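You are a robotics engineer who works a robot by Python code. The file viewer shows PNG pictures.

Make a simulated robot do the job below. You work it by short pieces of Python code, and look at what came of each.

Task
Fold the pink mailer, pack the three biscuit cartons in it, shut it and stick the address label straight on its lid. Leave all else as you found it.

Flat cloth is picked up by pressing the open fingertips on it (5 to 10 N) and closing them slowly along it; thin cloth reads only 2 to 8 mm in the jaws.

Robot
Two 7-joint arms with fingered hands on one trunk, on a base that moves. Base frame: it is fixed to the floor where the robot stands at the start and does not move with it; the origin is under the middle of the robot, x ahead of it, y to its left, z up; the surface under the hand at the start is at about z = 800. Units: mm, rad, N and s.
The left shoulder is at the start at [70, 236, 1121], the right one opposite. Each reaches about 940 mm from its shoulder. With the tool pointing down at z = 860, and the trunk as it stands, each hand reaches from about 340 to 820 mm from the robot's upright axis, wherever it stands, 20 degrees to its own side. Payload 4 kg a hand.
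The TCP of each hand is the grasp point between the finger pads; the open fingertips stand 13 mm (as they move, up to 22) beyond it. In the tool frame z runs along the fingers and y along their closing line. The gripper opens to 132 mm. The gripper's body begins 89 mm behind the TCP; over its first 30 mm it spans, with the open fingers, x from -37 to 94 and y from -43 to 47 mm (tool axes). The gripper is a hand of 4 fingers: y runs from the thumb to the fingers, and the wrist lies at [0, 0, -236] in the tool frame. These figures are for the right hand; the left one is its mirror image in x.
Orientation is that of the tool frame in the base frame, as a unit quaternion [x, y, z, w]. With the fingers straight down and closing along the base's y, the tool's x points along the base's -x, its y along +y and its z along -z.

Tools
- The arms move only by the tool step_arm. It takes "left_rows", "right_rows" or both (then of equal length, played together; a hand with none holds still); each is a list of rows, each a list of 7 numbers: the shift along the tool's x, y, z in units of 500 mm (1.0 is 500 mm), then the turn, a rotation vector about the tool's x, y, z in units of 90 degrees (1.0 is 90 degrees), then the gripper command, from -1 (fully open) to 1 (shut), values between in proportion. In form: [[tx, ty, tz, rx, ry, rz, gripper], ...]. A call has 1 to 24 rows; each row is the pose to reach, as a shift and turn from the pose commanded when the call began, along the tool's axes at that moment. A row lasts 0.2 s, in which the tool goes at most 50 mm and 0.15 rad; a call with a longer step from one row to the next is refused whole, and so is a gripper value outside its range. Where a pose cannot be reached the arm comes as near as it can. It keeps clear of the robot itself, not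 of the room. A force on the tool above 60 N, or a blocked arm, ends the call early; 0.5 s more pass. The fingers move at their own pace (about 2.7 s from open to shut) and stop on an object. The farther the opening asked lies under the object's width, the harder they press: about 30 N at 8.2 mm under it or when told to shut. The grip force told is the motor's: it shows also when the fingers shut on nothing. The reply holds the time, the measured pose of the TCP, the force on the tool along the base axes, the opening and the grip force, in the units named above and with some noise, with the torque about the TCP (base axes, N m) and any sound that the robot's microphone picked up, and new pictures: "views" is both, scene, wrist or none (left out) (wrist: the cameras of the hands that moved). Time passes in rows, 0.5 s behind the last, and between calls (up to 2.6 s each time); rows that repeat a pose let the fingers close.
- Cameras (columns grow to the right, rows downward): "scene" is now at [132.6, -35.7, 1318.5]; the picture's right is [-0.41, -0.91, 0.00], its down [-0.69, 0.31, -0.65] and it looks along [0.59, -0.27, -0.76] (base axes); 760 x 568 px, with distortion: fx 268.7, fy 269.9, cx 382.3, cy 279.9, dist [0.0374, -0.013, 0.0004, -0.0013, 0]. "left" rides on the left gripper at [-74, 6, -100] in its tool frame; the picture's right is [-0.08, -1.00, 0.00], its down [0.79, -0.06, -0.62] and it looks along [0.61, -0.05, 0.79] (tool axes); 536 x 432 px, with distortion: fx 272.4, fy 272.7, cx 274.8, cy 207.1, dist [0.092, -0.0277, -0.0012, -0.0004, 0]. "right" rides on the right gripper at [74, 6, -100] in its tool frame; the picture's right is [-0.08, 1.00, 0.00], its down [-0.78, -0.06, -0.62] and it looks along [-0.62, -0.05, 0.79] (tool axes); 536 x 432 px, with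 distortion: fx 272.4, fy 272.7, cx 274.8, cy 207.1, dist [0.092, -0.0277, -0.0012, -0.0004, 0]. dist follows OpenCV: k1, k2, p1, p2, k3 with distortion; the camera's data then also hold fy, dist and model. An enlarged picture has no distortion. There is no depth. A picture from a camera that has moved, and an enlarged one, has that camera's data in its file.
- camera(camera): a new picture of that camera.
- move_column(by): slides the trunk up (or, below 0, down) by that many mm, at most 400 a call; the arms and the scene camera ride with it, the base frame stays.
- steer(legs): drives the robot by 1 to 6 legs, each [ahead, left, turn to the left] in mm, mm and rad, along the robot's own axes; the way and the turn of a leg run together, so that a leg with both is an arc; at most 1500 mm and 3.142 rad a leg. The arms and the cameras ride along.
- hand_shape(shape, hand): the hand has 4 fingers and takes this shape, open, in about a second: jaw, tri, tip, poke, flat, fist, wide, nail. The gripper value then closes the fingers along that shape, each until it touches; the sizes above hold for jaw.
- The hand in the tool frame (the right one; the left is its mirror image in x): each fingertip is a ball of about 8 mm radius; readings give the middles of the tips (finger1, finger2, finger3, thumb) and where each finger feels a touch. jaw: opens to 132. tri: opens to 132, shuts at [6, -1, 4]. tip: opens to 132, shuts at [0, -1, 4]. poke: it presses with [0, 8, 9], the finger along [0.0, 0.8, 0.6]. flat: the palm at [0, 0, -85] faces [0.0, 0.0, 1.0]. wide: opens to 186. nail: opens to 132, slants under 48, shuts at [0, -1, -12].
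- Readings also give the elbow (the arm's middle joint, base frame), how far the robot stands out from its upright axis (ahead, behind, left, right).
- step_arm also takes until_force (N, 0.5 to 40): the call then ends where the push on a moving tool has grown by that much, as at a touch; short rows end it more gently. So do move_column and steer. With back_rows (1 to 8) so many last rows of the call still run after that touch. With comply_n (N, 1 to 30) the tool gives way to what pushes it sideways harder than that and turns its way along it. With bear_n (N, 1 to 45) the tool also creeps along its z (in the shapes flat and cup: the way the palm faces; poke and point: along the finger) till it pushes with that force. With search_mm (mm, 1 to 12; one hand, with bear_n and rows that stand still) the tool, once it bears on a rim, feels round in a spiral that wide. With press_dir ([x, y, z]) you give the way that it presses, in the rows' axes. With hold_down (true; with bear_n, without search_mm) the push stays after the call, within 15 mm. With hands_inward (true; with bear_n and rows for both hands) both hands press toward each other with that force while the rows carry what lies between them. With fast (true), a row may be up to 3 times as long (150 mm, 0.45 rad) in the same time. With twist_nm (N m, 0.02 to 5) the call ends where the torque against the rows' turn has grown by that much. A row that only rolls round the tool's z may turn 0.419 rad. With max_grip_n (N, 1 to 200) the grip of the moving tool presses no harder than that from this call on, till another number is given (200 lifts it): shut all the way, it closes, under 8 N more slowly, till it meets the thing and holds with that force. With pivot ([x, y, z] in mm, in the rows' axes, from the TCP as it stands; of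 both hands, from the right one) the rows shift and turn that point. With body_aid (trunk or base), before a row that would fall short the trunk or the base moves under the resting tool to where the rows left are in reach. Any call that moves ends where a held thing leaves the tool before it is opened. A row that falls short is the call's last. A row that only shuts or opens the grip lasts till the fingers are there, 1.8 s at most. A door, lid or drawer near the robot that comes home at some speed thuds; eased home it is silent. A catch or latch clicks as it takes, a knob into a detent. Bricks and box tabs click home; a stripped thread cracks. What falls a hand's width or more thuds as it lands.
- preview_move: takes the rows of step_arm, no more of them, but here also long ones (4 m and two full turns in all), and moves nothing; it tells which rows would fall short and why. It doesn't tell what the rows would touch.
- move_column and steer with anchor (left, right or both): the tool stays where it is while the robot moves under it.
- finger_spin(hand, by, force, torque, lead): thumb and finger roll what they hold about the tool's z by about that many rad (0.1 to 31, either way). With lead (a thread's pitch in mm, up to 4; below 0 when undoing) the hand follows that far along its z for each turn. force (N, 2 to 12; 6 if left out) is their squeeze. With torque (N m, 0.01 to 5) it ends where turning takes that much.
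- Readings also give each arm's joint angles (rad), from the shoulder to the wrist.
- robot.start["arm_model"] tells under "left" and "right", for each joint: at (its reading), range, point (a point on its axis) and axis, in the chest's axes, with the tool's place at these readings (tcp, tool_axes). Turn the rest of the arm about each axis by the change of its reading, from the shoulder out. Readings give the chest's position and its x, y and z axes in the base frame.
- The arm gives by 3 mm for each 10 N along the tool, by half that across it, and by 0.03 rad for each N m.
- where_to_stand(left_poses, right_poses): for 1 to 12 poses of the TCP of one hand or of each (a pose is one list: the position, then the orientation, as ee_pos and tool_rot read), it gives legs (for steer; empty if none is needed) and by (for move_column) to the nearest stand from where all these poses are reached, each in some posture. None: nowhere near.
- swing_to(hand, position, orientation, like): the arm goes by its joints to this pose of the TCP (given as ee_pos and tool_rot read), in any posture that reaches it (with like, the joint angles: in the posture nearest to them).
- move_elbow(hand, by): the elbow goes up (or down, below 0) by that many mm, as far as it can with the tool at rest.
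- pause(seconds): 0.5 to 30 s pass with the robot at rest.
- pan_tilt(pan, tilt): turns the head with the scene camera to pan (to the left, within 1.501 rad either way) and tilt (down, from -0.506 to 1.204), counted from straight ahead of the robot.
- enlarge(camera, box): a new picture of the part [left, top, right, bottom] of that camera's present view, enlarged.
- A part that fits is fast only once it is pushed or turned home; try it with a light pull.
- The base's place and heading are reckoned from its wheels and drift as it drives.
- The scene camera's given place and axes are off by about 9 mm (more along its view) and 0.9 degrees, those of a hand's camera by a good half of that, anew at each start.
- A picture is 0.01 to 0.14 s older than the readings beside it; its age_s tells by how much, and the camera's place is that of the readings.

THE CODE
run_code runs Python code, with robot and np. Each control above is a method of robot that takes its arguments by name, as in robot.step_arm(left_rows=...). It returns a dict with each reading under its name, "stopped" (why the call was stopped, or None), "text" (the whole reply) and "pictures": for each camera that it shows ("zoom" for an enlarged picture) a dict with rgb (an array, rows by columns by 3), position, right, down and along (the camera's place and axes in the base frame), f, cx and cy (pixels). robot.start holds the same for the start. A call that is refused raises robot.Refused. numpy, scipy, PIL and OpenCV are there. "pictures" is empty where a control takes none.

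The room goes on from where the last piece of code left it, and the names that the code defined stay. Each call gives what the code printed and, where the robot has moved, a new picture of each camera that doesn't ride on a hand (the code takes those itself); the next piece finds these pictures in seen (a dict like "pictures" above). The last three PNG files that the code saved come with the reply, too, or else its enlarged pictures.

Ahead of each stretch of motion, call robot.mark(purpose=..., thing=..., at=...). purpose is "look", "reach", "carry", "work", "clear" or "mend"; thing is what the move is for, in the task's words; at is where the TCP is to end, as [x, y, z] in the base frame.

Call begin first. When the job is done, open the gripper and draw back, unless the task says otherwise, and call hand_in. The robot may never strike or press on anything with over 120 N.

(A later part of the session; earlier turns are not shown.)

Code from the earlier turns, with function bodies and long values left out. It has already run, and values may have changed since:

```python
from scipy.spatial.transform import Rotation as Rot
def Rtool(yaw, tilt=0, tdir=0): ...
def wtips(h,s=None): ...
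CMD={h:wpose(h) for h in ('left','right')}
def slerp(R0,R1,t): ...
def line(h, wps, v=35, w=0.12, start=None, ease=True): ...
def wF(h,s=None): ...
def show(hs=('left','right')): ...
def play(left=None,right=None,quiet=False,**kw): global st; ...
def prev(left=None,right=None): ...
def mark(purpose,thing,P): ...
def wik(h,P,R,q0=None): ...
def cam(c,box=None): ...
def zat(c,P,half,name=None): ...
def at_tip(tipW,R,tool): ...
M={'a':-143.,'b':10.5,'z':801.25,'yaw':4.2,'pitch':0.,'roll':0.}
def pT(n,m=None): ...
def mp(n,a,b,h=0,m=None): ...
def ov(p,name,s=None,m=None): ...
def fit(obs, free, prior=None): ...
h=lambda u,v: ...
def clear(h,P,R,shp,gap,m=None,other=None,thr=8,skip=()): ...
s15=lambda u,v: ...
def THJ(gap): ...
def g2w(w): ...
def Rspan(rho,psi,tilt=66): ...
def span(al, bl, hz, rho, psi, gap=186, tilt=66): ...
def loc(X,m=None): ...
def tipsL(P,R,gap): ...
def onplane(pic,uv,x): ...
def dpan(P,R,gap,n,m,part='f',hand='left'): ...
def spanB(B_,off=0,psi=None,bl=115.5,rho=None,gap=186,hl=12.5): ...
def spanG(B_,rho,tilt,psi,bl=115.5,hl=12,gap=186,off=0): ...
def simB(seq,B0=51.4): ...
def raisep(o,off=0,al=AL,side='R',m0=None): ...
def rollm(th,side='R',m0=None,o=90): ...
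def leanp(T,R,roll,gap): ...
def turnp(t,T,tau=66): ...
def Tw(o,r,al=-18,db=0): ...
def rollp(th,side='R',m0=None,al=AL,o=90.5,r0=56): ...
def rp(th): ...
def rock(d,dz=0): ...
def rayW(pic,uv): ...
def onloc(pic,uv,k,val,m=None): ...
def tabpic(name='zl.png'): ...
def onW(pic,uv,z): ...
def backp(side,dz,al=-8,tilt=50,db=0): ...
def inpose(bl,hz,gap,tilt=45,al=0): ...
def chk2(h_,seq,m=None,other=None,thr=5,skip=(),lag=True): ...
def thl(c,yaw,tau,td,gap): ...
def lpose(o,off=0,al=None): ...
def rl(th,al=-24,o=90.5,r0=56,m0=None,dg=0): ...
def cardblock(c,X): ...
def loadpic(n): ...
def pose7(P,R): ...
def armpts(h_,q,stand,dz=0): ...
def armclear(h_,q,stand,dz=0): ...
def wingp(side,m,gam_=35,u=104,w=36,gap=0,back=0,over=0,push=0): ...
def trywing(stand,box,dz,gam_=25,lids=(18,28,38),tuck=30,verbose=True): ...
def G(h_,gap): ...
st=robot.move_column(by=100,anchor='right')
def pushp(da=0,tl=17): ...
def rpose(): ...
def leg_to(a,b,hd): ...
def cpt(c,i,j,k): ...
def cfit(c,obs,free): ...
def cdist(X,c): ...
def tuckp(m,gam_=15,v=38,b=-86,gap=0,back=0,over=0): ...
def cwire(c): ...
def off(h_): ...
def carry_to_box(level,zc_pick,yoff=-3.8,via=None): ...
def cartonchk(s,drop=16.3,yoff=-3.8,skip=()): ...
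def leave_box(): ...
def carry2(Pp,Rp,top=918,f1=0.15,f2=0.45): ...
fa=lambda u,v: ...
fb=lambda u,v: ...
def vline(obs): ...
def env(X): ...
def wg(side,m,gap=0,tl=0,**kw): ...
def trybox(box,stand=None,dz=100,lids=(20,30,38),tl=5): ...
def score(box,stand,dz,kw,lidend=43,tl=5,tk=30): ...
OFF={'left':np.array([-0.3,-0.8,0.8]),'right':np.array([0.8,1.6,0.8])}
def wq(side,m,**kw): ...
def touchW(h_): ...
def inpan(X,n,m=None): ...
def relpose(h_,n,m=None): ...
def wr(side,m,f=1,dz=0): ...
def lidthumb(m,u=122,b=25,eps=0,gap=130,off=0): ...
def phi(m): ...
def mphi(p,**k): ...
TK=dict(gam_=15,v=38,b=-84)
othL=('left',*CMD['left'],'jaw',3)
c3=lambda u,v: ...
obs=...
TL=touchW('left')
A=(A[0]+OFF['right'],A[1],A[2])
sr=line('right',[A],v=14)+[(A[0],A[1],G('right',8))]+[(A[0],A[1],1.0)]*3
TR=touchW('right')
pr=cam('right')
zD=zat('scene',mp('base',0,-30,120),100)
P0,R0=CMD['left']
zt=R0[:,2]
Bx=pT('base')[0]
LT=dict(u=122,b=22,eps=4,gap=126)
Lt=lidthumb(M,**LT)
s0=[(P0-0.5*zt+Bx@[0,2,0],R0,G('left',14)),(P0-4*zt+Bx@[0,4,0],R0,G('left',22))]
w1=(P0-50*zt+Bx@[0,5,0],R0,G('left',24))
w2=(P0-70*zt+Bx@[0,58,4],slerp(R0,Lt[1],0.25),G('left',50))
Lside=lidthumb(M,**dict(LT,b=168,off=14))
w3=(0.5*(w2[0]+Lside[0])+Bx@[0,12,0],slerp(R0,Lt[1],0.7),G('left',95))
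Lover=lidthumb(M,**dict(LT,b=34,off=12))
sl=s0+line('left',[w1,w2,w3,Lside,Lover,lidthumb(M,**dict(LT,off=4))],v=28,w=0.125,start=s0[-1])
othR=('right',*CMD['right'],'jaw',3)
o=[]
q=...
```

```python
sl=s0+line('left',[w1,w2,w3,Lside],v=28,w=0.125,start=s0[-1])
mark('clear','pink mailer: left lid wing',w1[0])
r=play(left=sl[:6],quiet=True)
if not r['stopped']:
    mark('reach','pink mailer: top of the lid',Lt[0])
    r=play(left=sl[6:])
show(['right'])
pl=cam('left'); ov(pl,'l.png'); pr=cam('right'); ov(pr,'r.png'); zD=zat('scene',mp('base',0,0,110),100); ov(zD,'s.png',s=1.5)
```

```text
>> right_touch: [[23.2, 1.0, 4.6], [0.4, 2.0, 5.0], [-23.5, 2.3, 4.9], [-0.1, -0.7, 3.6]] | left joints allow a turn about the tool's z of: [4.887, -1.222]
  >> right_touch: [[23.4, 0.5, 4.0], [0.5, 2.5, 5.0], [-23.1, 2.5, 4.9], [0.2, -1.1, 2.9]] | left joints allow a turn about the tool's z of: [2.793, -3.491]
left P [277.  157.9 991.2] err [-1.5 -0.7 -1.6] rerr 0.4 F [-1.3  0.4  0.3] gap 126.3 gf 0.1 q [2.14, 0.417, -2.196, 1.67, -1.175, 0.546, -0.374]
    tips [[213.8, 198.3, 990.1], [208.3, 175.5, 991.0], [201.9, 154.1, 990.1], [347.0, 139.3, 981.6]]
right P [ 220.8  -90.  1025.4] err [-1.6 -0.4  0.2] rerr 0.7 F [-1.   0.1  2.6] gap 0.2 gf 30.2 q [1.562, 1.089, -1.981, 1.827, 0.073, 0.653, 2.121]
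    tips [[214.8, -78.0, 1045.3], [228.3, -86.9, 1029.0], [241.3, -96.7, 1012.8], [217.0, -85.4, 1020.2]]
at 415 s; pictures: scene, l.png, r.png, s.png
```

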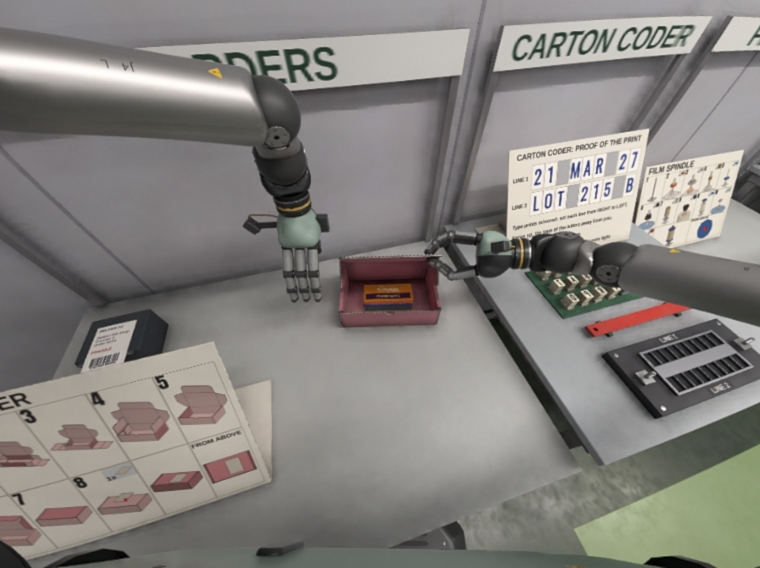

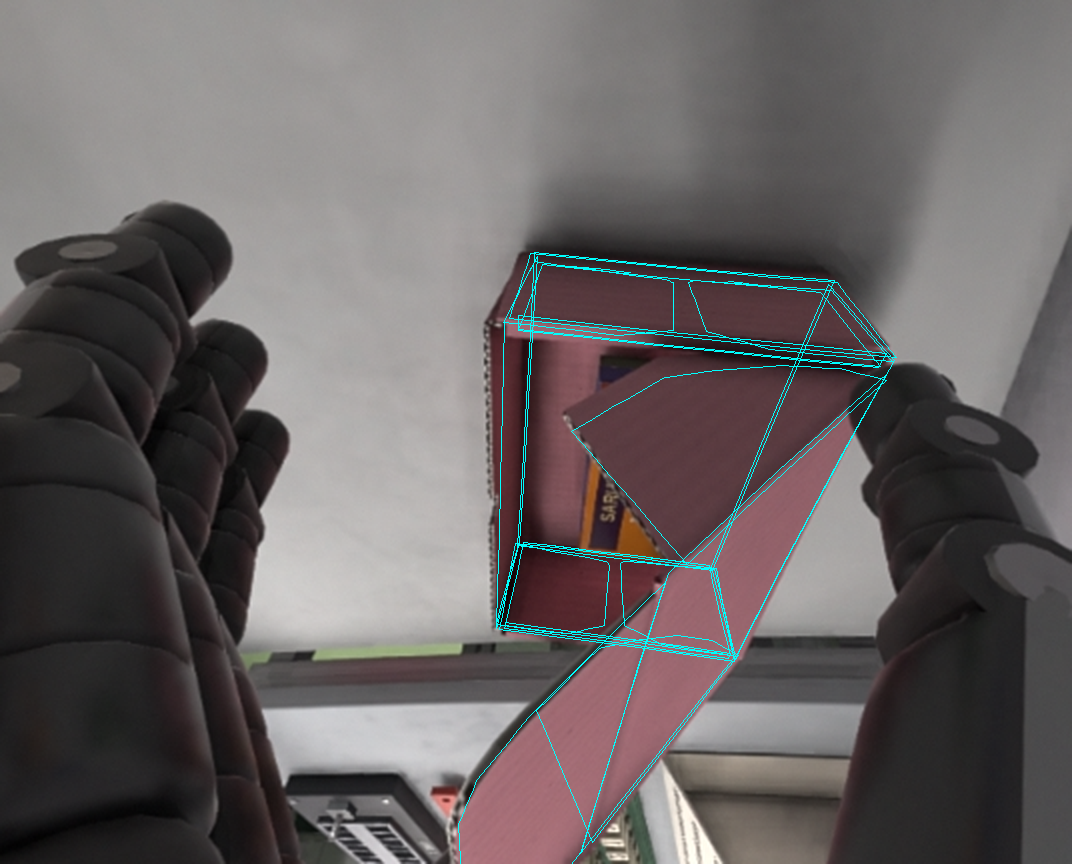

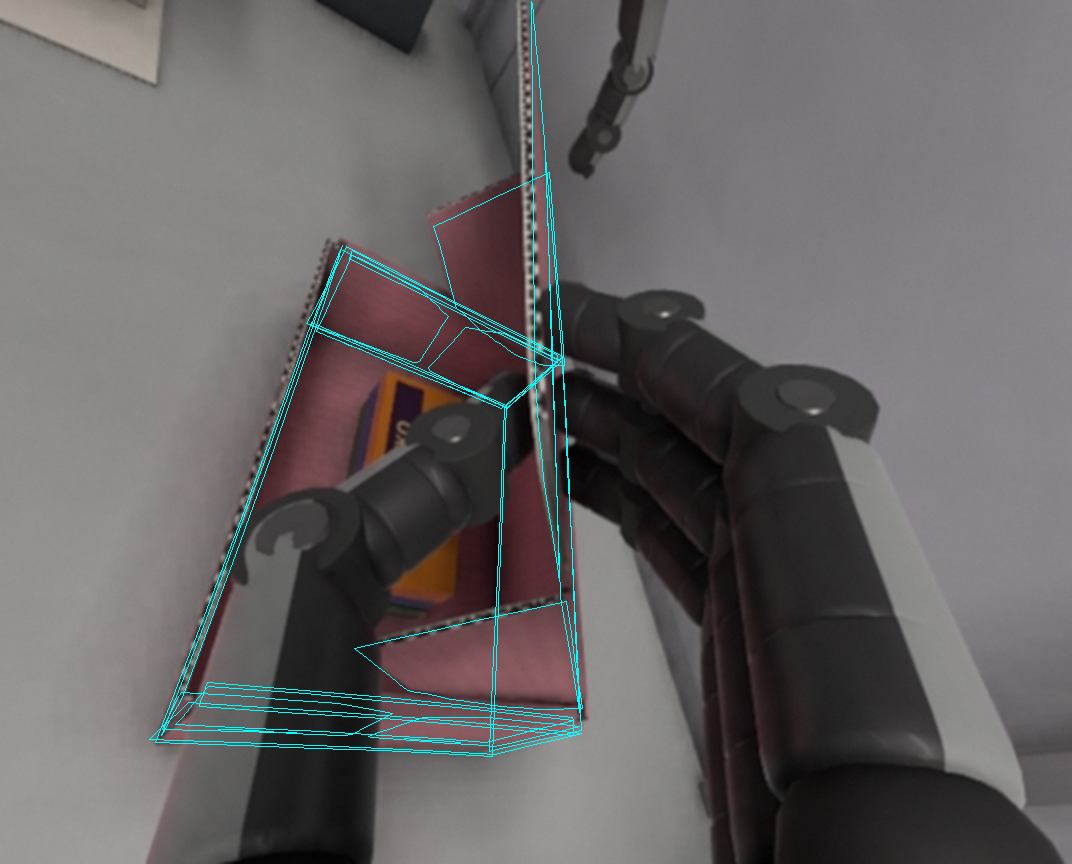

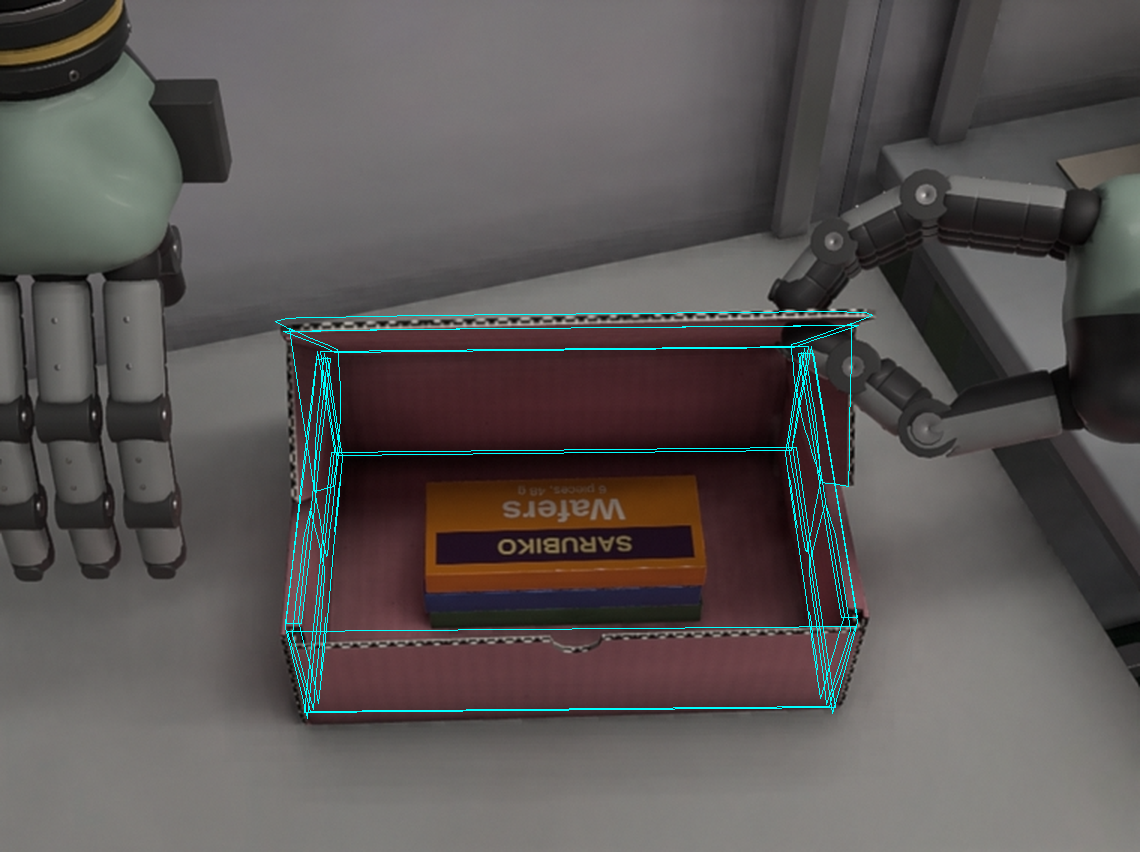

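```python
obs=[(pl,h(489,322),'F',-154.5,121.5),(pl,h(498,630),'F',-154.5,-121.5),(pl,h(566,416),'wL',280,178),(pl,h(668,560),'wL',302,112.5),(pl,h(654,586),'lid',309.5,112.5),(pl,h(735,658),'lid',154,-112.5),(pl,h(526,253),'base',-80,124),(pl,h(828,281),'base',80,124),
     (zD,s15(287,644),'F',-154.5,121.5),(zD,s15(864,627),'F',-154.5,-121.5),(zD,s15(308,718),'F',-78.5,121.5),(zD,s15(838,706),'F',-78.5,-121.5),(zD,s15(298,498),'wL',280,178),(zD,s15(850,485),'wR',280,-178)]
TR=touchW('right')
fit(obs,['a','b','yaw','B','lid','F','wL','wR','tuck'],prior=lambda m:inpan(TR[:3],'tuck',m)[:,2]+1.25)
print(phi(M)); print((inpan(TR,'tuck')-[309.5,0,0]).round(1))
ov(pl,'l.png')
othR=('right',*CMD['right'],'jaw',3)
OFF['left']=np.array([1.3,0.6,1.3])
def addoff(h_,A): return (A[0]+OFF[h_],A[1],A[2])
sl=line('left',[addoff('left',lidthumb(M,**dict(LT,b=40,off=11))),addoff('left',lidthumb(M,**dict(LT,off=4)))],v=24)+[addoff('left',lidthumb(M,**dict(LT,off=o))) for o in (1.5,0,-0.5)]
chk2('left',sl,M,othR,thr=7)
```

```text
{'a': 284.1, 'b': -18.9, 'yaw': -13.6, 'B': 87.9, 'lid': 42.2, 'F': 84.6, 'wL': 87.3, 'wR': 89.1, 'tuck': 1.2}
res mm [ 1.7 -0.2 -2.4  1.2 -1.8  0.6  1.5  2.3  0.1 -2.1  1.  -3.6 -0.7 -0.   1.2 -1.9  1.  -0.8  0.7  0.6  1.9  0.4 -0.2  0.1 -0.6  0.1  0.   0.2]
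49.89879393383677
[[ 60.3 -75.6  -0.5]
 [ 37.9 -80.6  -2.2]
 [ 15.1 -86.9  -1.8]
 [ 38.2 -82.7   1.5]]
  left 7 126 {'lid:thtip': 5.9}
  left 8 126 {'lid:thtip': 3.4}
  left 9 126 {'lid:thtip': 1.9}
  left 10 126 {'lid:thtip': 1.4}
at 415 s; pictures: l.png
```

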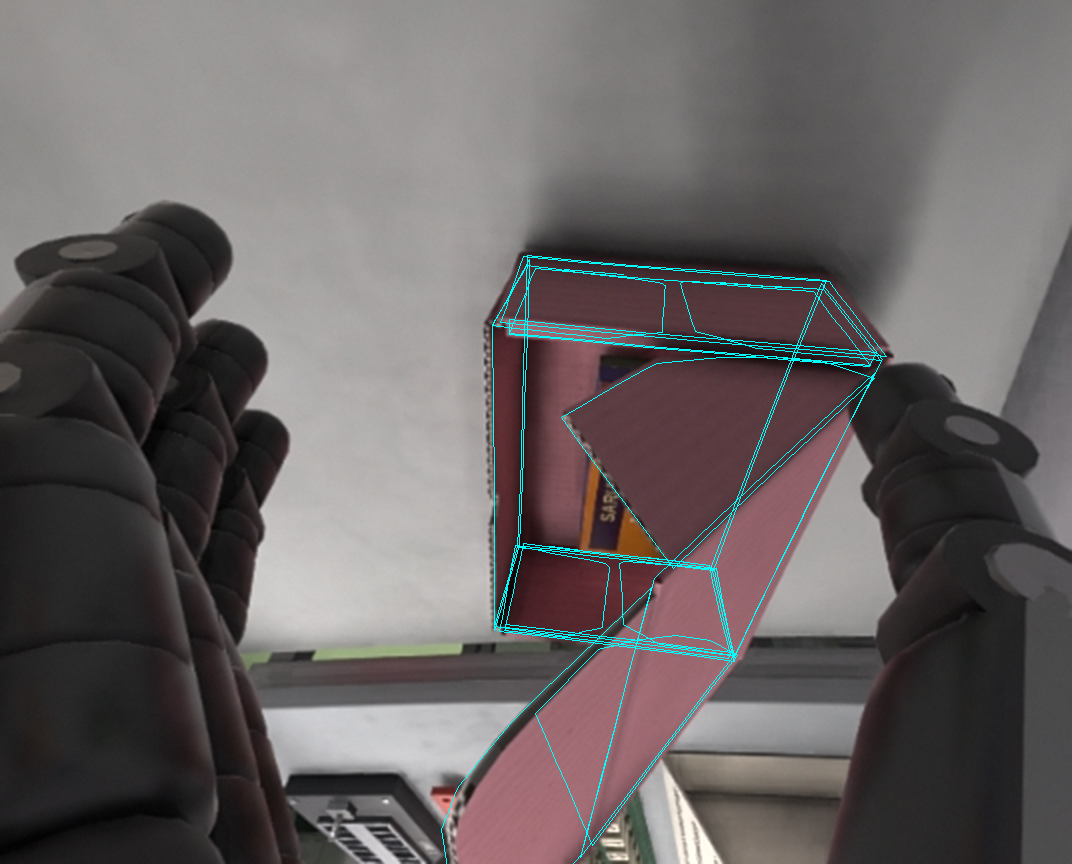

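```python
r=play(left=sl,quiet=True); print(st.get('left_touch'),wF('left'))
RELT=relpose('right','tuck')
def tr(m,over=0):
    R_,t_=pT('tuck',m); p,r_=RELT; c=p+4.5*r_[:,2]
    Q=Rot.from_rotvec(np.array([0,-1.,0])*np.radians(over)).as_matrix(); r2=Q@r_
    return t_+R_@(c-4.5*r2[:,2]),R_@r2,1.0
t0=M['tuck']; p0_=phi(M)
tks=[3,8,14,20,26,31,35,36]
ms=[mphi(p0_-0.03*t,tuck=t) for t in tks]
sr=[tr(m,over=min(3,m['tuck']/3)) for m in ms]; sl=[addoff('left',lidthumb(m,**dict(LT,off=-0.5))) for m in ms]
mark('work','pink mailer: crease the tuck flap',tr(mphi(43,tuck=64))[0])
r=play(left=sl,right=sr)
M.update(ms[-1])
pl=cam('left'); ov(pl,'l.png'); pr=cam('right'); ov(pr,'r.png'); zD=zat('scene',mp('base',0,0,110),100); ov(zD,'s.png',s=1.5)
```

```text
>> right_touch: [[23.2, 0.0, 3.7], [0.2, 1.9, 4.5], [-23.0, 2.0, 5.0], [0.3, -0.6, 2.6]] | left joints allow a turn about the tool's z of: [3.142, -3.142]
None [-0.3 -1.1 -0.3]
  >> right_touch: [[23.7, 7.0, 3.5], [1.1, 2.6, 4.4], [-21.7, -2.0, 2.6], [-1.1, -1.5, 2.1]] | left joints allow a turn about the tool's z of: [3.142, -3.142] | right joints allow a turn about the tool's z of: [1.571, -4.538]
left P [227.2  19.3 985.3] err [-0.7 -0.1  0.3] rerr 0.1 F [-0.4 -0.1  0.1] gap 126.8 gf 0.0 q [2.053, 0.108, -2.059, 1.522, -1.173, 0.565, -0.143]
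    tips [[163.3, 58.7, 983.8], [158.2, 35.7, 984.6], [152.1, 14.2, 983.7], [297.5, 2.0, 976.2]]
right P [ 206.9  -88.5 1002.8] err [-1.4 -2.1 -0.7] rerr 0.8 F [-0.5 -1.3 -0.3] gap 1.1 gf 30.1 q [1.428, 1.093, -2.051, 1.84, 0.374, 0.611, 1.464]
    tips [[191.0, -73.0, 1018.0], [211.0, -84.4, 1009.6], [229.2, -97.0, 1002.1], [206.6, -86.4, 994.1]]
at 419 s; pictures: scene, l.png, r.png, s.png
```

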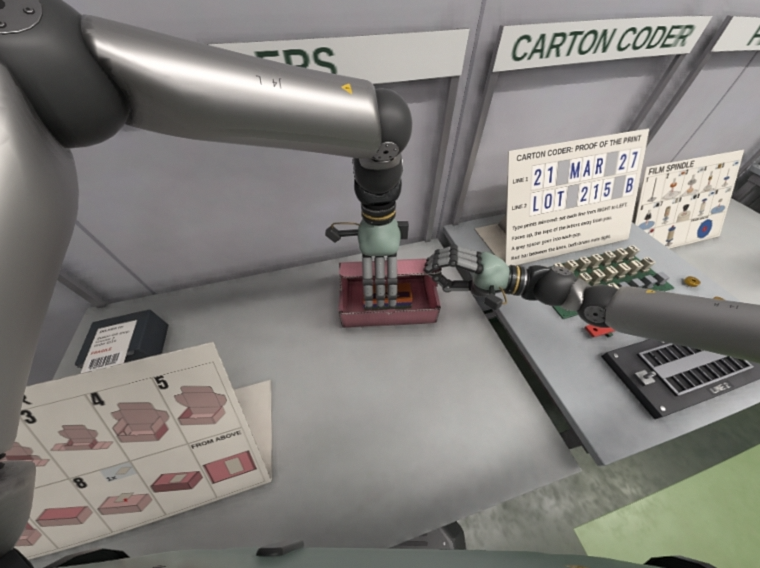

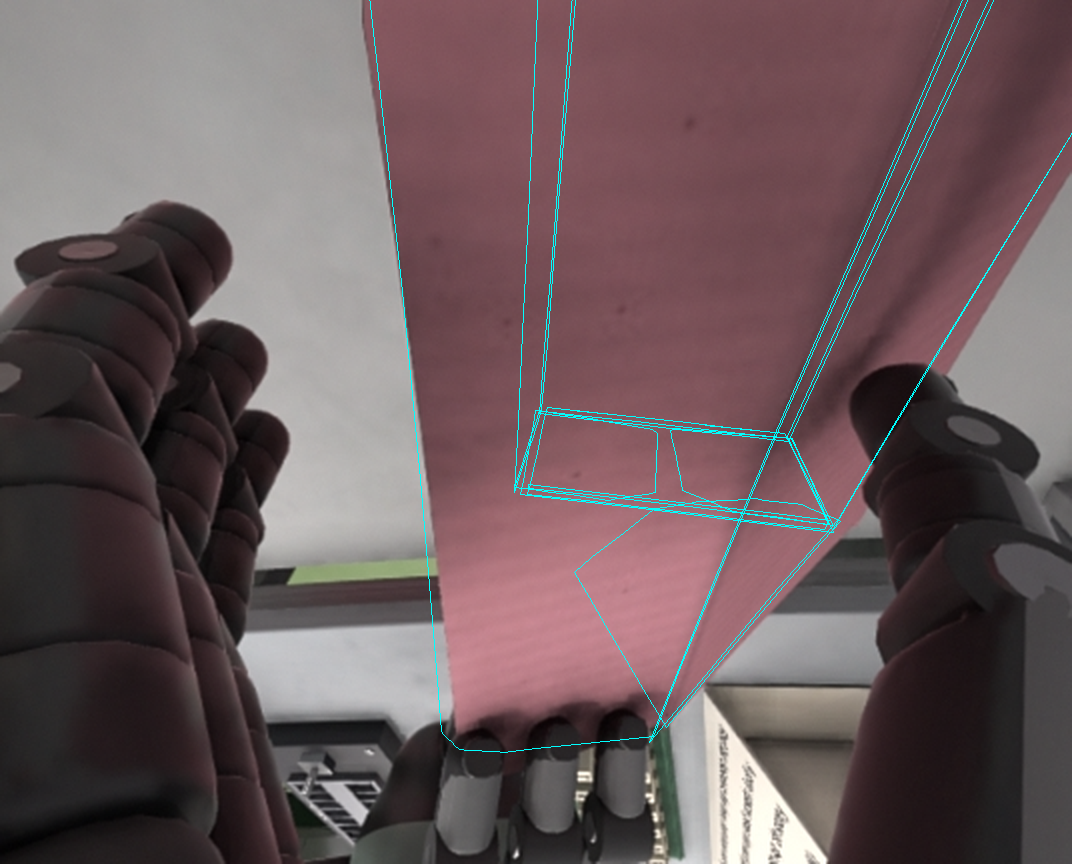

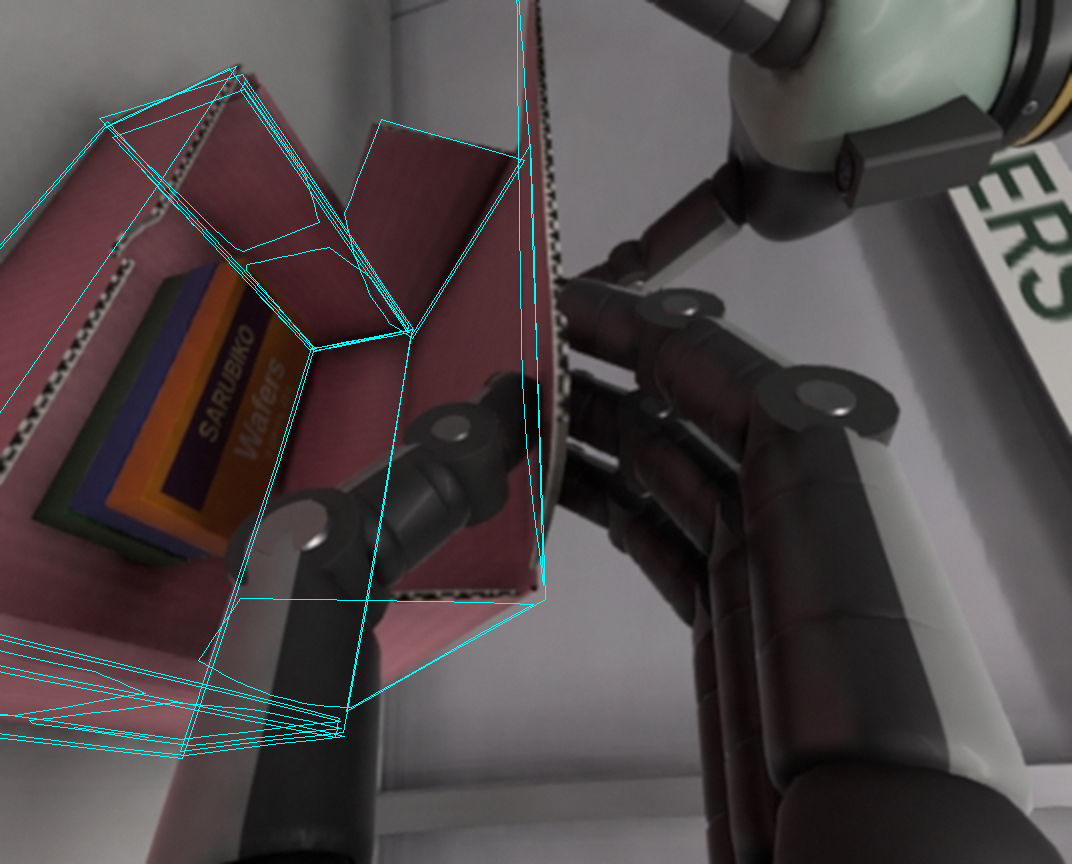

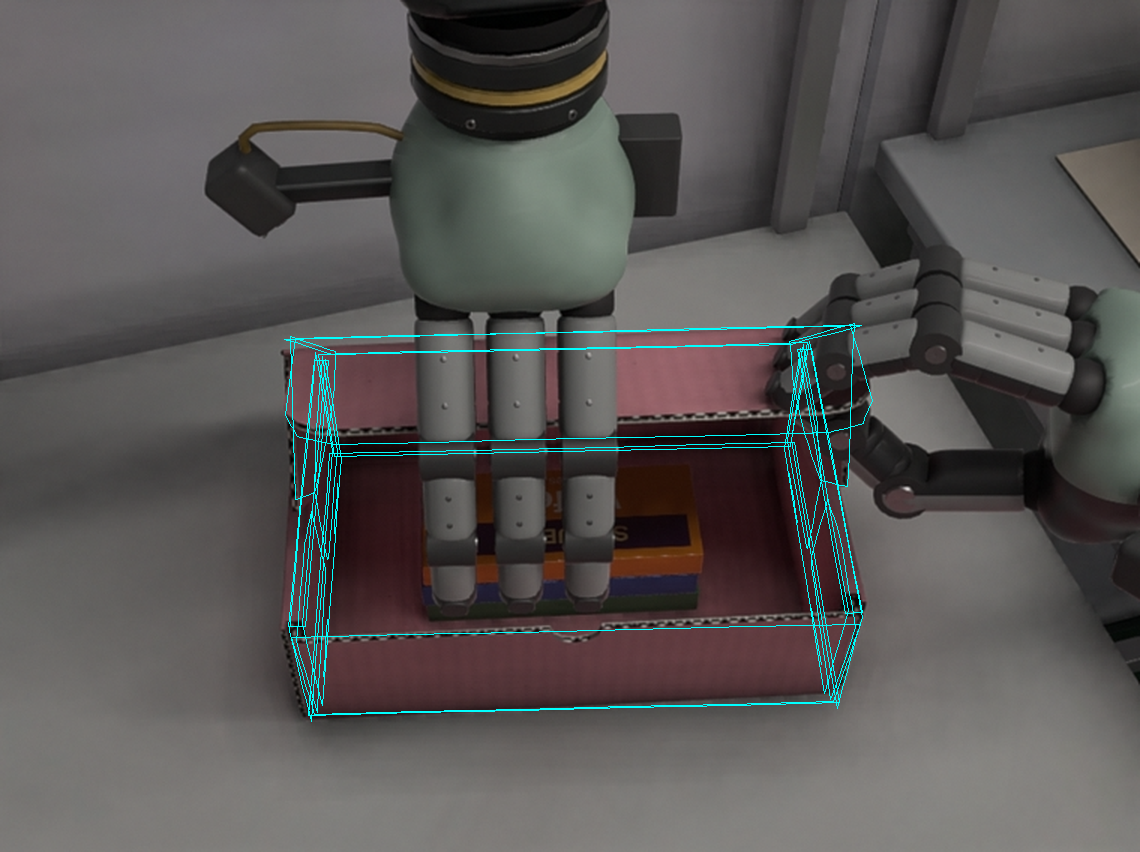

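```python
p0_=phi(M)
steps=[(39,0.3),(44,1),(49,2),(54,3),(58,4),(61,4.6),(62,5)]
ms=[mphi(p0_-d,tuck=t) for t,d in steps]
sr=[tr(m,over=3) for m in ms]; sl=[addoff('left',lidthumb(m,**dict(LT,off=-2))) for m in ms]
chk2('right',sr,lambda i:ms[i],None,thr=8,skip=[('tuck',k) for k in ('ftip','thtip','f0','th0')])
r=play(left=sl,right=sr)
M.update(ms[-1])
pl=cam('left'); ov(pl,'l.png'); pr=cam('right'); ov(pr,'r.png'); zD=zat('scene',mp('base',0,0,110),100); ov(zD,'s.png',s=1.5)
```

```text
right 3 0 {'wR:th1': 7.8}
  right 4 0 {'wR:th1': 3.6}
  right 5 0 {'wR:th1': 0.5}
  right 6 0 {'wR:th1': -0.6}
  >> left_touch: [-, -, -, [0.0, -68.6, 9.8]] | right_touch: [[23.3, 5.9, 5.2], [1.0, 1.7, 3.3], [-22.4, -2.2, 2.4], [-1.0, -1.6, 3.6]] | left joints allow a turn about the tool's z of: [3.142, -3.142] | right joints allow a turn about the tool's z of: [2.269, -4.189]
left P [218.3  21.3 977.7] err [-0.6 -0.3  0.5] rerr 0.3 F [ 1.2 -0.4  1. ] gap 126.3 gf 0.1 q [2.04, 0.12, -2.047, 1.564, -1.164, 0.532, -0.108]
    tips [[154.2, 60.4, 976.2], [149.2, 37.4, 977.0], [143.2, 15.9, 976.1], [288.6, 3.7, 969.5]]
right P [197.5 -84.9 972.9] err [-2.  -0.5 -1.1] rerr 0.7 F [-1.  -0.8 -0.3] gap 1.0 gf 29.5 q [1.271, 1.0, -2.086, 1.709, 0.665, 0.709, 0.984]
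    tips [[176.5, -68.3, 976.0], [197.6, -80.0, 980.3], [216.8, -92.7, 984.5], [201.6, -83.9, 965.0]]
at 421 s; pictures: scene, l.png, r.png, s.png
```

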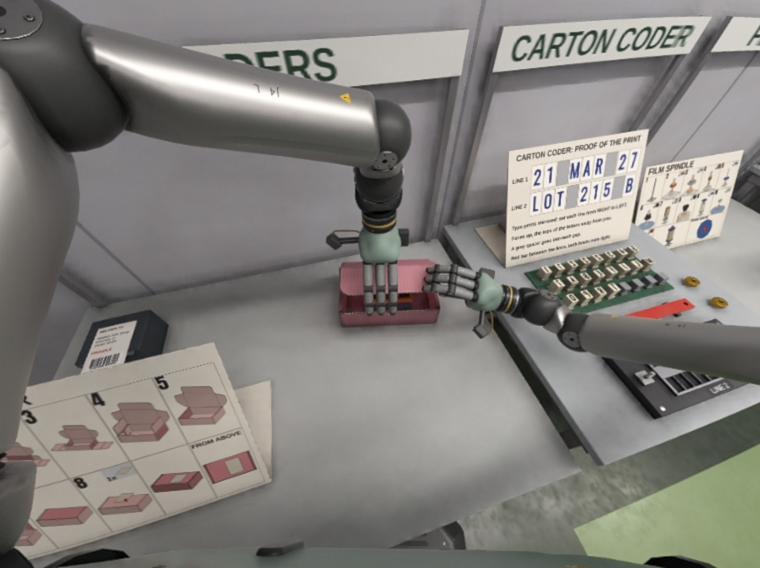

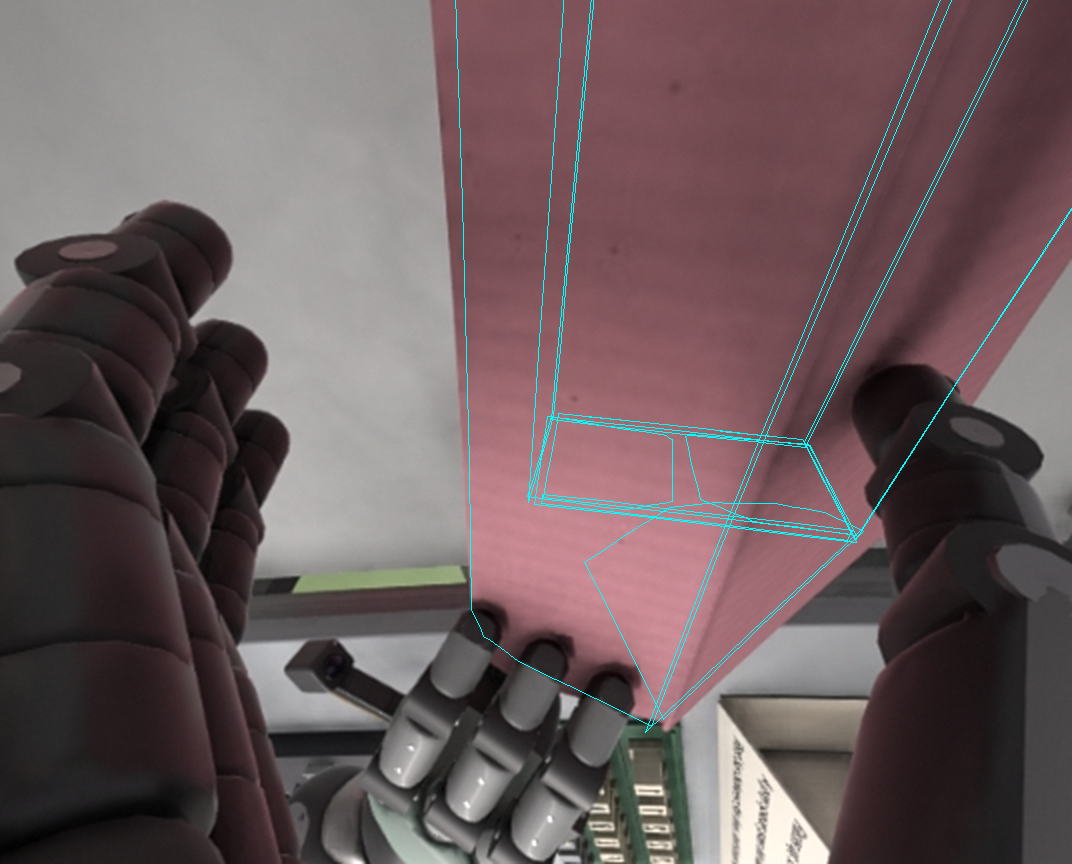

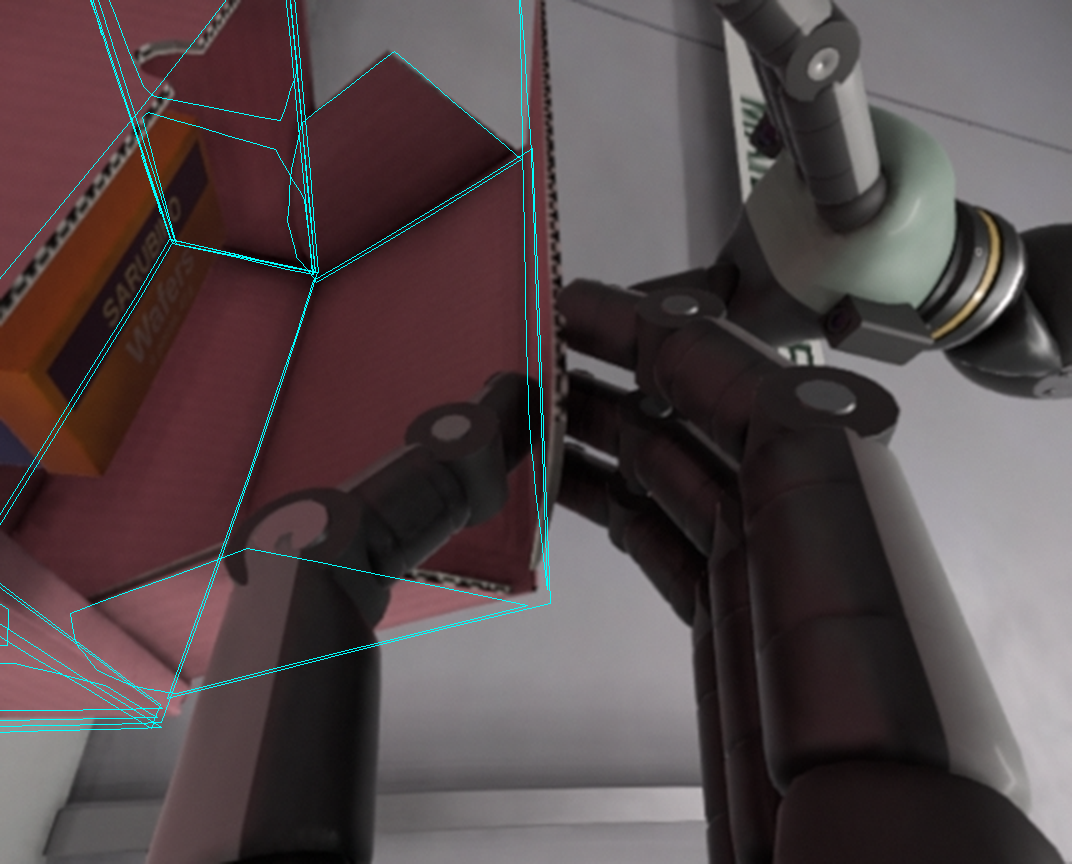

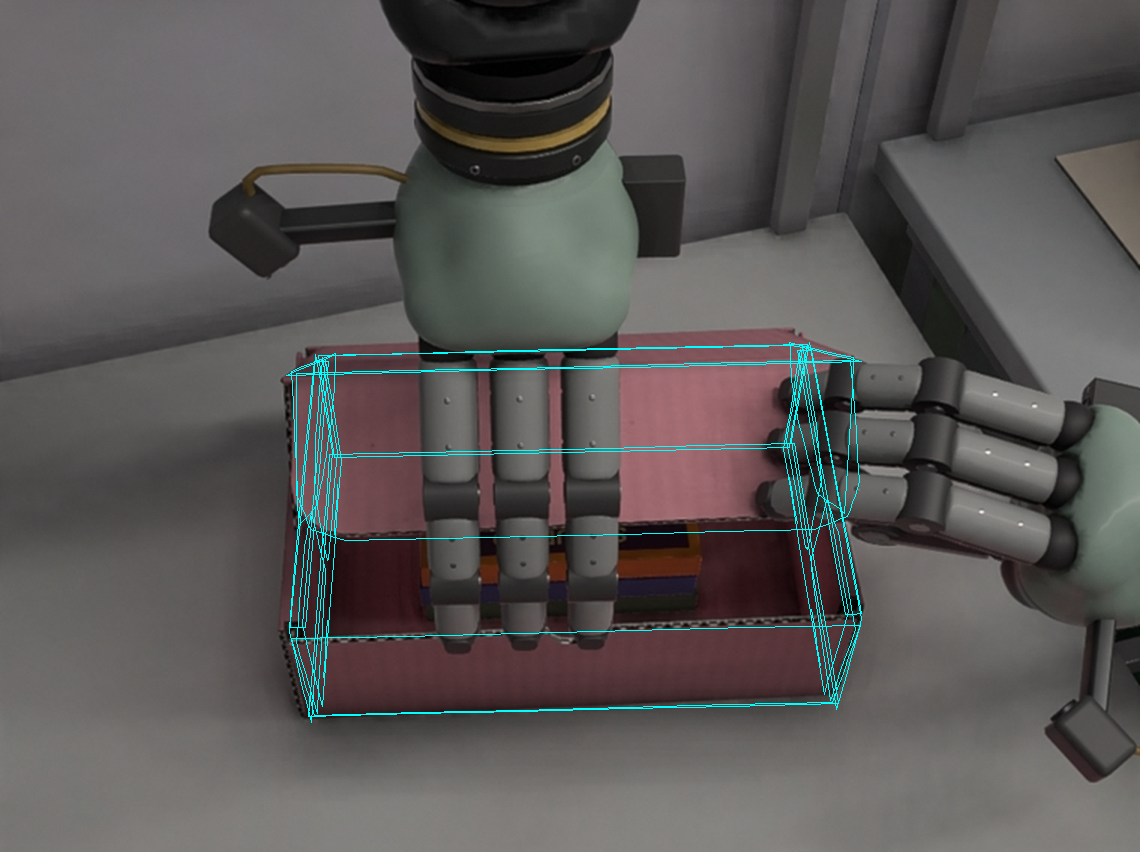

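```python
def raydist(p,uv,A,B):
    o,d=rayW(p,uv); e=B-A; n=np.cross(d,e); return (A-o)@n/np.linalg.norm(n)
TR=touchW('right'); TLt=touchW('left')
def pri(m):
    r_=list(inpan(TR[:3],'tuck',m)[:,2]+1.25)+[inpan(TLt[0],'lid',m)[0,2]+1.25]
    A,B=mp('tuck',379,80,0,m),mp('tuck',379,-80,0,m)
    r_+=[raydist(pl,h(*uv),A,B) for uv in ((432,3),(452,300),(468,570))]+[raydist(zD,s15(*uv),A,B) for uv in ((365,534),(700,521))]
    return np.array(r_)
obs=[(zD,s15(285,638),'F',-154.5,121.5),(zD,s15(860,615),'F',-154.5,-121.5),(zD,s15(304,712),'F',-78.5,121.5),(zD,s15(833,691),'F',-78.5,-121.5),(zD,s15(286,379),'lid',309.5,112.5),(zD,s15(307,352),'B',154,121),(zD,s15(793,331),'B',154,-121),
     (pl,h(666,728),'lid',309.5,-112.5),(pr,h(392,53),'wL',280,178),(pr,h(316,272),'lid',154,112.5),(pr,h(535,590),'lid',309.5,-112.5)]
fit(obs,['a','b','yaw','B','lid','F','wL','tuck'],prior=pri)
print(phi(M),pri(M).round(1)); print((inpan(TLt,'lid')-[154,0,0]).round(1))
def grip2(m,u=124,v=53,b=22,o1=0,o2=0):
    T=mp('lid',154+u,b,-9.5-o1,m); Fp=mp('tuck',309.5+v,b,-9.5-o2,m); d=Fp-T; gap=np.linalg.norm(d)-18
    fw=-pT('base',m)[0][:,0]; eps=np.degrees(np.arctan2(d[2],d@fw)); hd=m['yaw']+180
    R=Rtool(hd,abs(eps),hd if eps>0 else hd-180); return at_tip(T,R,THJ(gap)),R,G('left',gap),eps,gap
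for p_,tk in ((phi(M),M['tuck']),(41,60),(41,70),(41,80),(40,90),(38,100),(35,108),(30,114),(24,114),(19,112)):
    m=mphi(p_,tuck=tk); P,R,g,eps,gap=grip2(m); q,e,mg,el=wik('left',P,R)
    tip=loc(mp('tuck',379,0,0,m))
    print(round(p_),round(tk),P.round(),'eps %.0f gap %.0f mg %.2f'%(eps,gap,mg),el.round(),'tip',tip.round(),clear('left',P,R,'jaw',gap,m,thr=3))
print('front wall top',loc(mp('F',-154.5,0,1.25)).round(1))
```

```text
{'a': 288.6, 'b': -16.2, 'yaw': -12.1, 'B': 87.5, 'lid': 49.6, 'F': 83.8, 'wL': 90.5, 'tuck': 54.9}
res mm [-0.1  0.8 -0.9 -0.6  1.7  1.  -1.4 -0.7 -2.6  0.3 -1.2  1.1  1.1  1.3 -1.1 -1.1 -1.4 -0.2 -0.3  2.7  0.7  2.4]
42.87798404639693 [-0.4  1.   1.8 -0.3 -0.3 -0.7 -1.1  0.  -0.7]
[[125.1  19.3  -1.6]]
43 55 [250.  16. 979.] eps 9 gap 66 mg 0.36 [ 143.  254. 1370.] tip [[-100.    0.  167.]] {'lid:thtip': 0.2, 'tuck:ftip': -0.5}
41 60 [247.  16. 972.] eps 4 gap 65 mg 0.36 [ 148.  270. 1371.] tip [[-101.    0.  155.]] {'lid:thtip': 0.3, 'tuck:ftip': -0.4}
41 70 [247.  16. 967.] eps -3 gap 63 mg 0.37 [ 151.  284. 1371.] tip [[-96.   0. 144.]] {'lid:thtip': 0.3, 'tuck:ftip': -0.4}
41 80 [249.  16. 963.] eps -9 gap 60 mg 0.37 [ 153.  292. 1371.] tip [[-90.   0. 134.]] {'lid:thtip': 0.3, 'tuck:ftip': -0.4}
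40 90 [249.  16. 957.] eps -17 gap 57 mg 0.36 [ 155.  295. 1369.] tip [[-82.   0. 122.]] {'lid:thtip': 0.2, 'tuck:ftip': -0.3}
38 100 [250.  16. 949.] eps -25 gap 53 mg 0.35 [ 155.  290. 1365.] tip [[-73.   0. 110.]] {'lid:thtip': 0.3, 'tuck:ftip': -0.2}
35 108 [249.  16. 940.] eps -34 gap 49 mg 0.32 [ 153.  274. 1359.] tip [[-66.   0.  98.]] {'lid:thtip': 0.2, 'tuck:ftip': -0.2}
30 114 [247.  16. 927.] eps -43 gap 47 mg 0.26 [ 147.  240. 1348.] tip [[-60.   0.  84.]] {'lid:thtip': 0.2, 'tuck:ftip': -0.2}
24 114 [242.  17. 913.] eps -49 gap 47 mg 0.19 [ 137.  207. 1333.] tip [[-60.   0.  69.]] {'F:f0': -0.0, 'lid:thtip': 0.2, 'tuck:ftip': -0.2}
19 112 [239.  18. 902.] eps -53 gap 47 mg 0.13 [ 129.  183. 1318.] tip [[-62.  -0.  57.]] {'F:f0': -7.2, 'F:ftip': -0.2, 'lid:thtip': 0.3, 'tuck:ftip': -0.2}
front wall top [[-85.4  -0.   75.7]]
at 421 s; pictures: none, as the robot has not moved
```

```python
GP=dict(u=110,v=52,b=20)
P,R,g,eps,gap=grip2(M,**GP,o2=0); print(eps,gap)
def lt2(eps,gap,u,off=0,m=None):
    return lidthumb(m or M,u=u,b=20,eps=eps,gap=gap,off=off)
sl=[lt2(7,122,123,1),lt2(10,114,119,2),lt2(14,104,114,2),lt2(17,94,111,1),lt2(eps+4,gap+6,110,0.5),lt2(eps+2.5,gap+1,110,0),lt2(eps+1,gap,110,0),lt2(eps-0.5,gap,110,0),lt2(eps-1,gap,110,0)]
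sl=[(P_+np.array([0.6,0.3,-0.4]),R_,g_) for P_,R_,g_ in sl]
othR=('right',*CMD['right'],'jaw',3)
chk2('left',sl,M,othR,thr=5)
print([round(wik('left',s_[0],s_[1])[2],2) for s_ in sl[::2]])
mark('reach','pink mailer: outer face of the tuck flap',sl[-1][0])
r=play(left=sl)
print((inpan(wtips('left')[:3],'tuck')-[309.5,0,0]).round(1),(inpan(wtips('left')[3],'lid')-[154,0,0]).round(1))
```

```text
13.617470409758441 77.32432360885986
  left 0 122 {'lid:thtip': 1.3}
  left 1 114 {'lid:thtip': 2.3}
  left 2 104 {'lid:thtip': 2.4}
  left 3 95 {'lid:thtip': 1.5}
  left 4 86 {'lid:thtip': 1.3}
  left 5 78 {'lid:thtip': 0.3, 'tuck:ftip': 3.2}
  left 6 77 {'lid:thtip': 0.3, 'tuck:ftip': 0.5}
  left 7 77 {'lid:thtip': 0.3, 'tuck:ftip': -1.8}
  left 8 77 {'lid:thtip': 0.3, 'tuck:ftip': -2.5}
[np.float64(0.37), np.float64(0.3), np.float64(0.18), np.float64(0.25), np.float64(0.29)]
  >> left_touch: [[-20.7, 47.9, 13.7], [0.5, 47.6, 12.8], [24.0, 48.2, 12.0], [-0.2, -45.9, 10.8]] | right_touch: [[23.5, 6.2, 4.5], [1.6, 1.8, 3.8], [-22.3, -2.1, 3.7], [-1.0, -2.0, 3.1]] | left joints allow a turn about the tool's z of: [2.967, -3.491]
left P [255.2  11.4 972.4] err [-0.3 -1.5 -0.4] rerr 0.4 F [-1.3  0.6  3. ] gap 82.3 gf 28.6 q [1.983, -0.026, -2.185, 1.185, -1.223, 0.82, -0.351]
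    tips [[212.3, 44.4, 978.7], [207.8, 20.8, 978.6], [203.6, -1.8, 977.8], [302.9, 1.7, 957.1]]
[[54.8 42.  -7.7]
 [54.2 18.  -7.4]
 [53.9 -5.  -6.3]] [[107.   19.4 -10.1]]
at 423 s; pictures: scene
```

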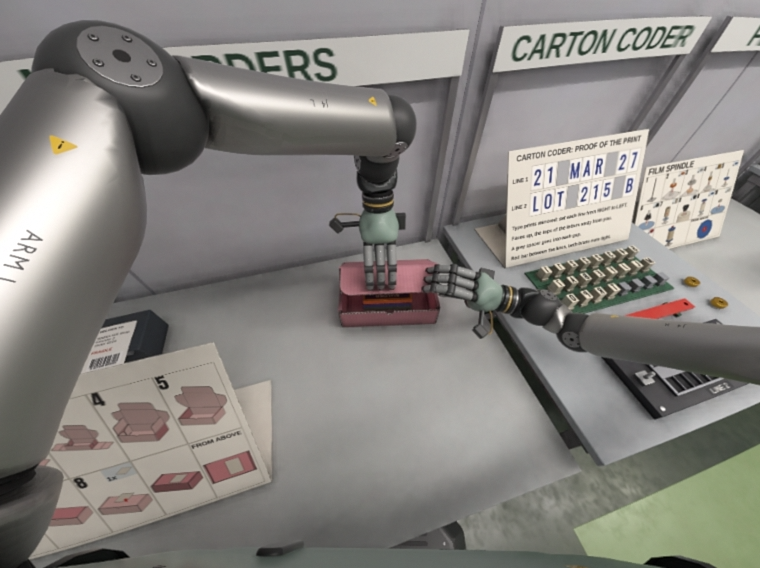

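```python
P0,R0=CMD['right']; zt,yt=R0[:,2],R0[:,1]
s0=[(P0+1.5*yt,R0,G('right',9)),(P0+4*yt-3*zt,R0,G('right',15))]
Rpark=(P0-105*zt+[0,0,25],R0,G('right',22))
sr=s0+line('right',[(P0+4*yt-36*zt,R0,G('right',16)),Rpark],v=20,start=s0[-1])
mark('clear','pink mailer: tuck flap',Rpark[0])
r=play(right=sr); show(['left'])
TLt=touchW('left'); print((inpan(TLt[:3],'tuck')-[309.5,0,0]).round(1),(inpan(TLt[-1],'lid')-[154,0,0]).round(1))
pl=cam('left'); ov(pl,'l.png'); pr=cam('right'); ov(pr,'r.png'); zD=zat('scene',mp('base',0,0,110),100); ov(zD,'s.png',s=1.5)
```

```text
>> left_touch: [[-25.2, 46.7, 13.9], [-5.7, 46.7, 14.6], -, -] | right_touch: [-, -, -, [-2.8, -8.5, 3.3]] | right joints allow a turn about the tool's z of: [2.269, -4.189] | stopped in row 4 (left hand): the held thing left the tool; the commanded pose is now the measured one
STOPPED stopped in row 4 (left hand): the held thing left the tool; the commanded pose is now the measured one
right P [194.7 -87.4 976.1] err [0.5 1.  0.1] rerr 0.2 F [-1.1  0.6 -0.5] gap 15.6 gf 0.0 q [1.274, 1.016, -2.08, 1.723, 0.653, 0.712, 0.972]
    tips [[171.5, -71.3, 986.4], [191.9, -81.9, 989.5], [210.7, -92.3, 997.4], [202.2, -86.2, 961.2]]
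left P [256.    9.3 976.8] err [ 0.5 -3.6  4. ] rerr 0.8 F [ 0.8 -0.6  2.4] gap 72.8 gf 0.0 q [1.984, -0.031, -2.19, 1.166, -1.227, 0.843, -0.361]
    tips [[217.0, 40.8, 982.0], [212.9, 18.4, 982.0], [207.2, -4.2, 983.3], [298.5, 0.1, 962.9]]
[[54.5 41.8 -2.6]
 [54.7 22.3 -2. ]] [[188.6  22.3  43.6]]
at 425 s; pictures: scene, l.png, r.png, s.png
```

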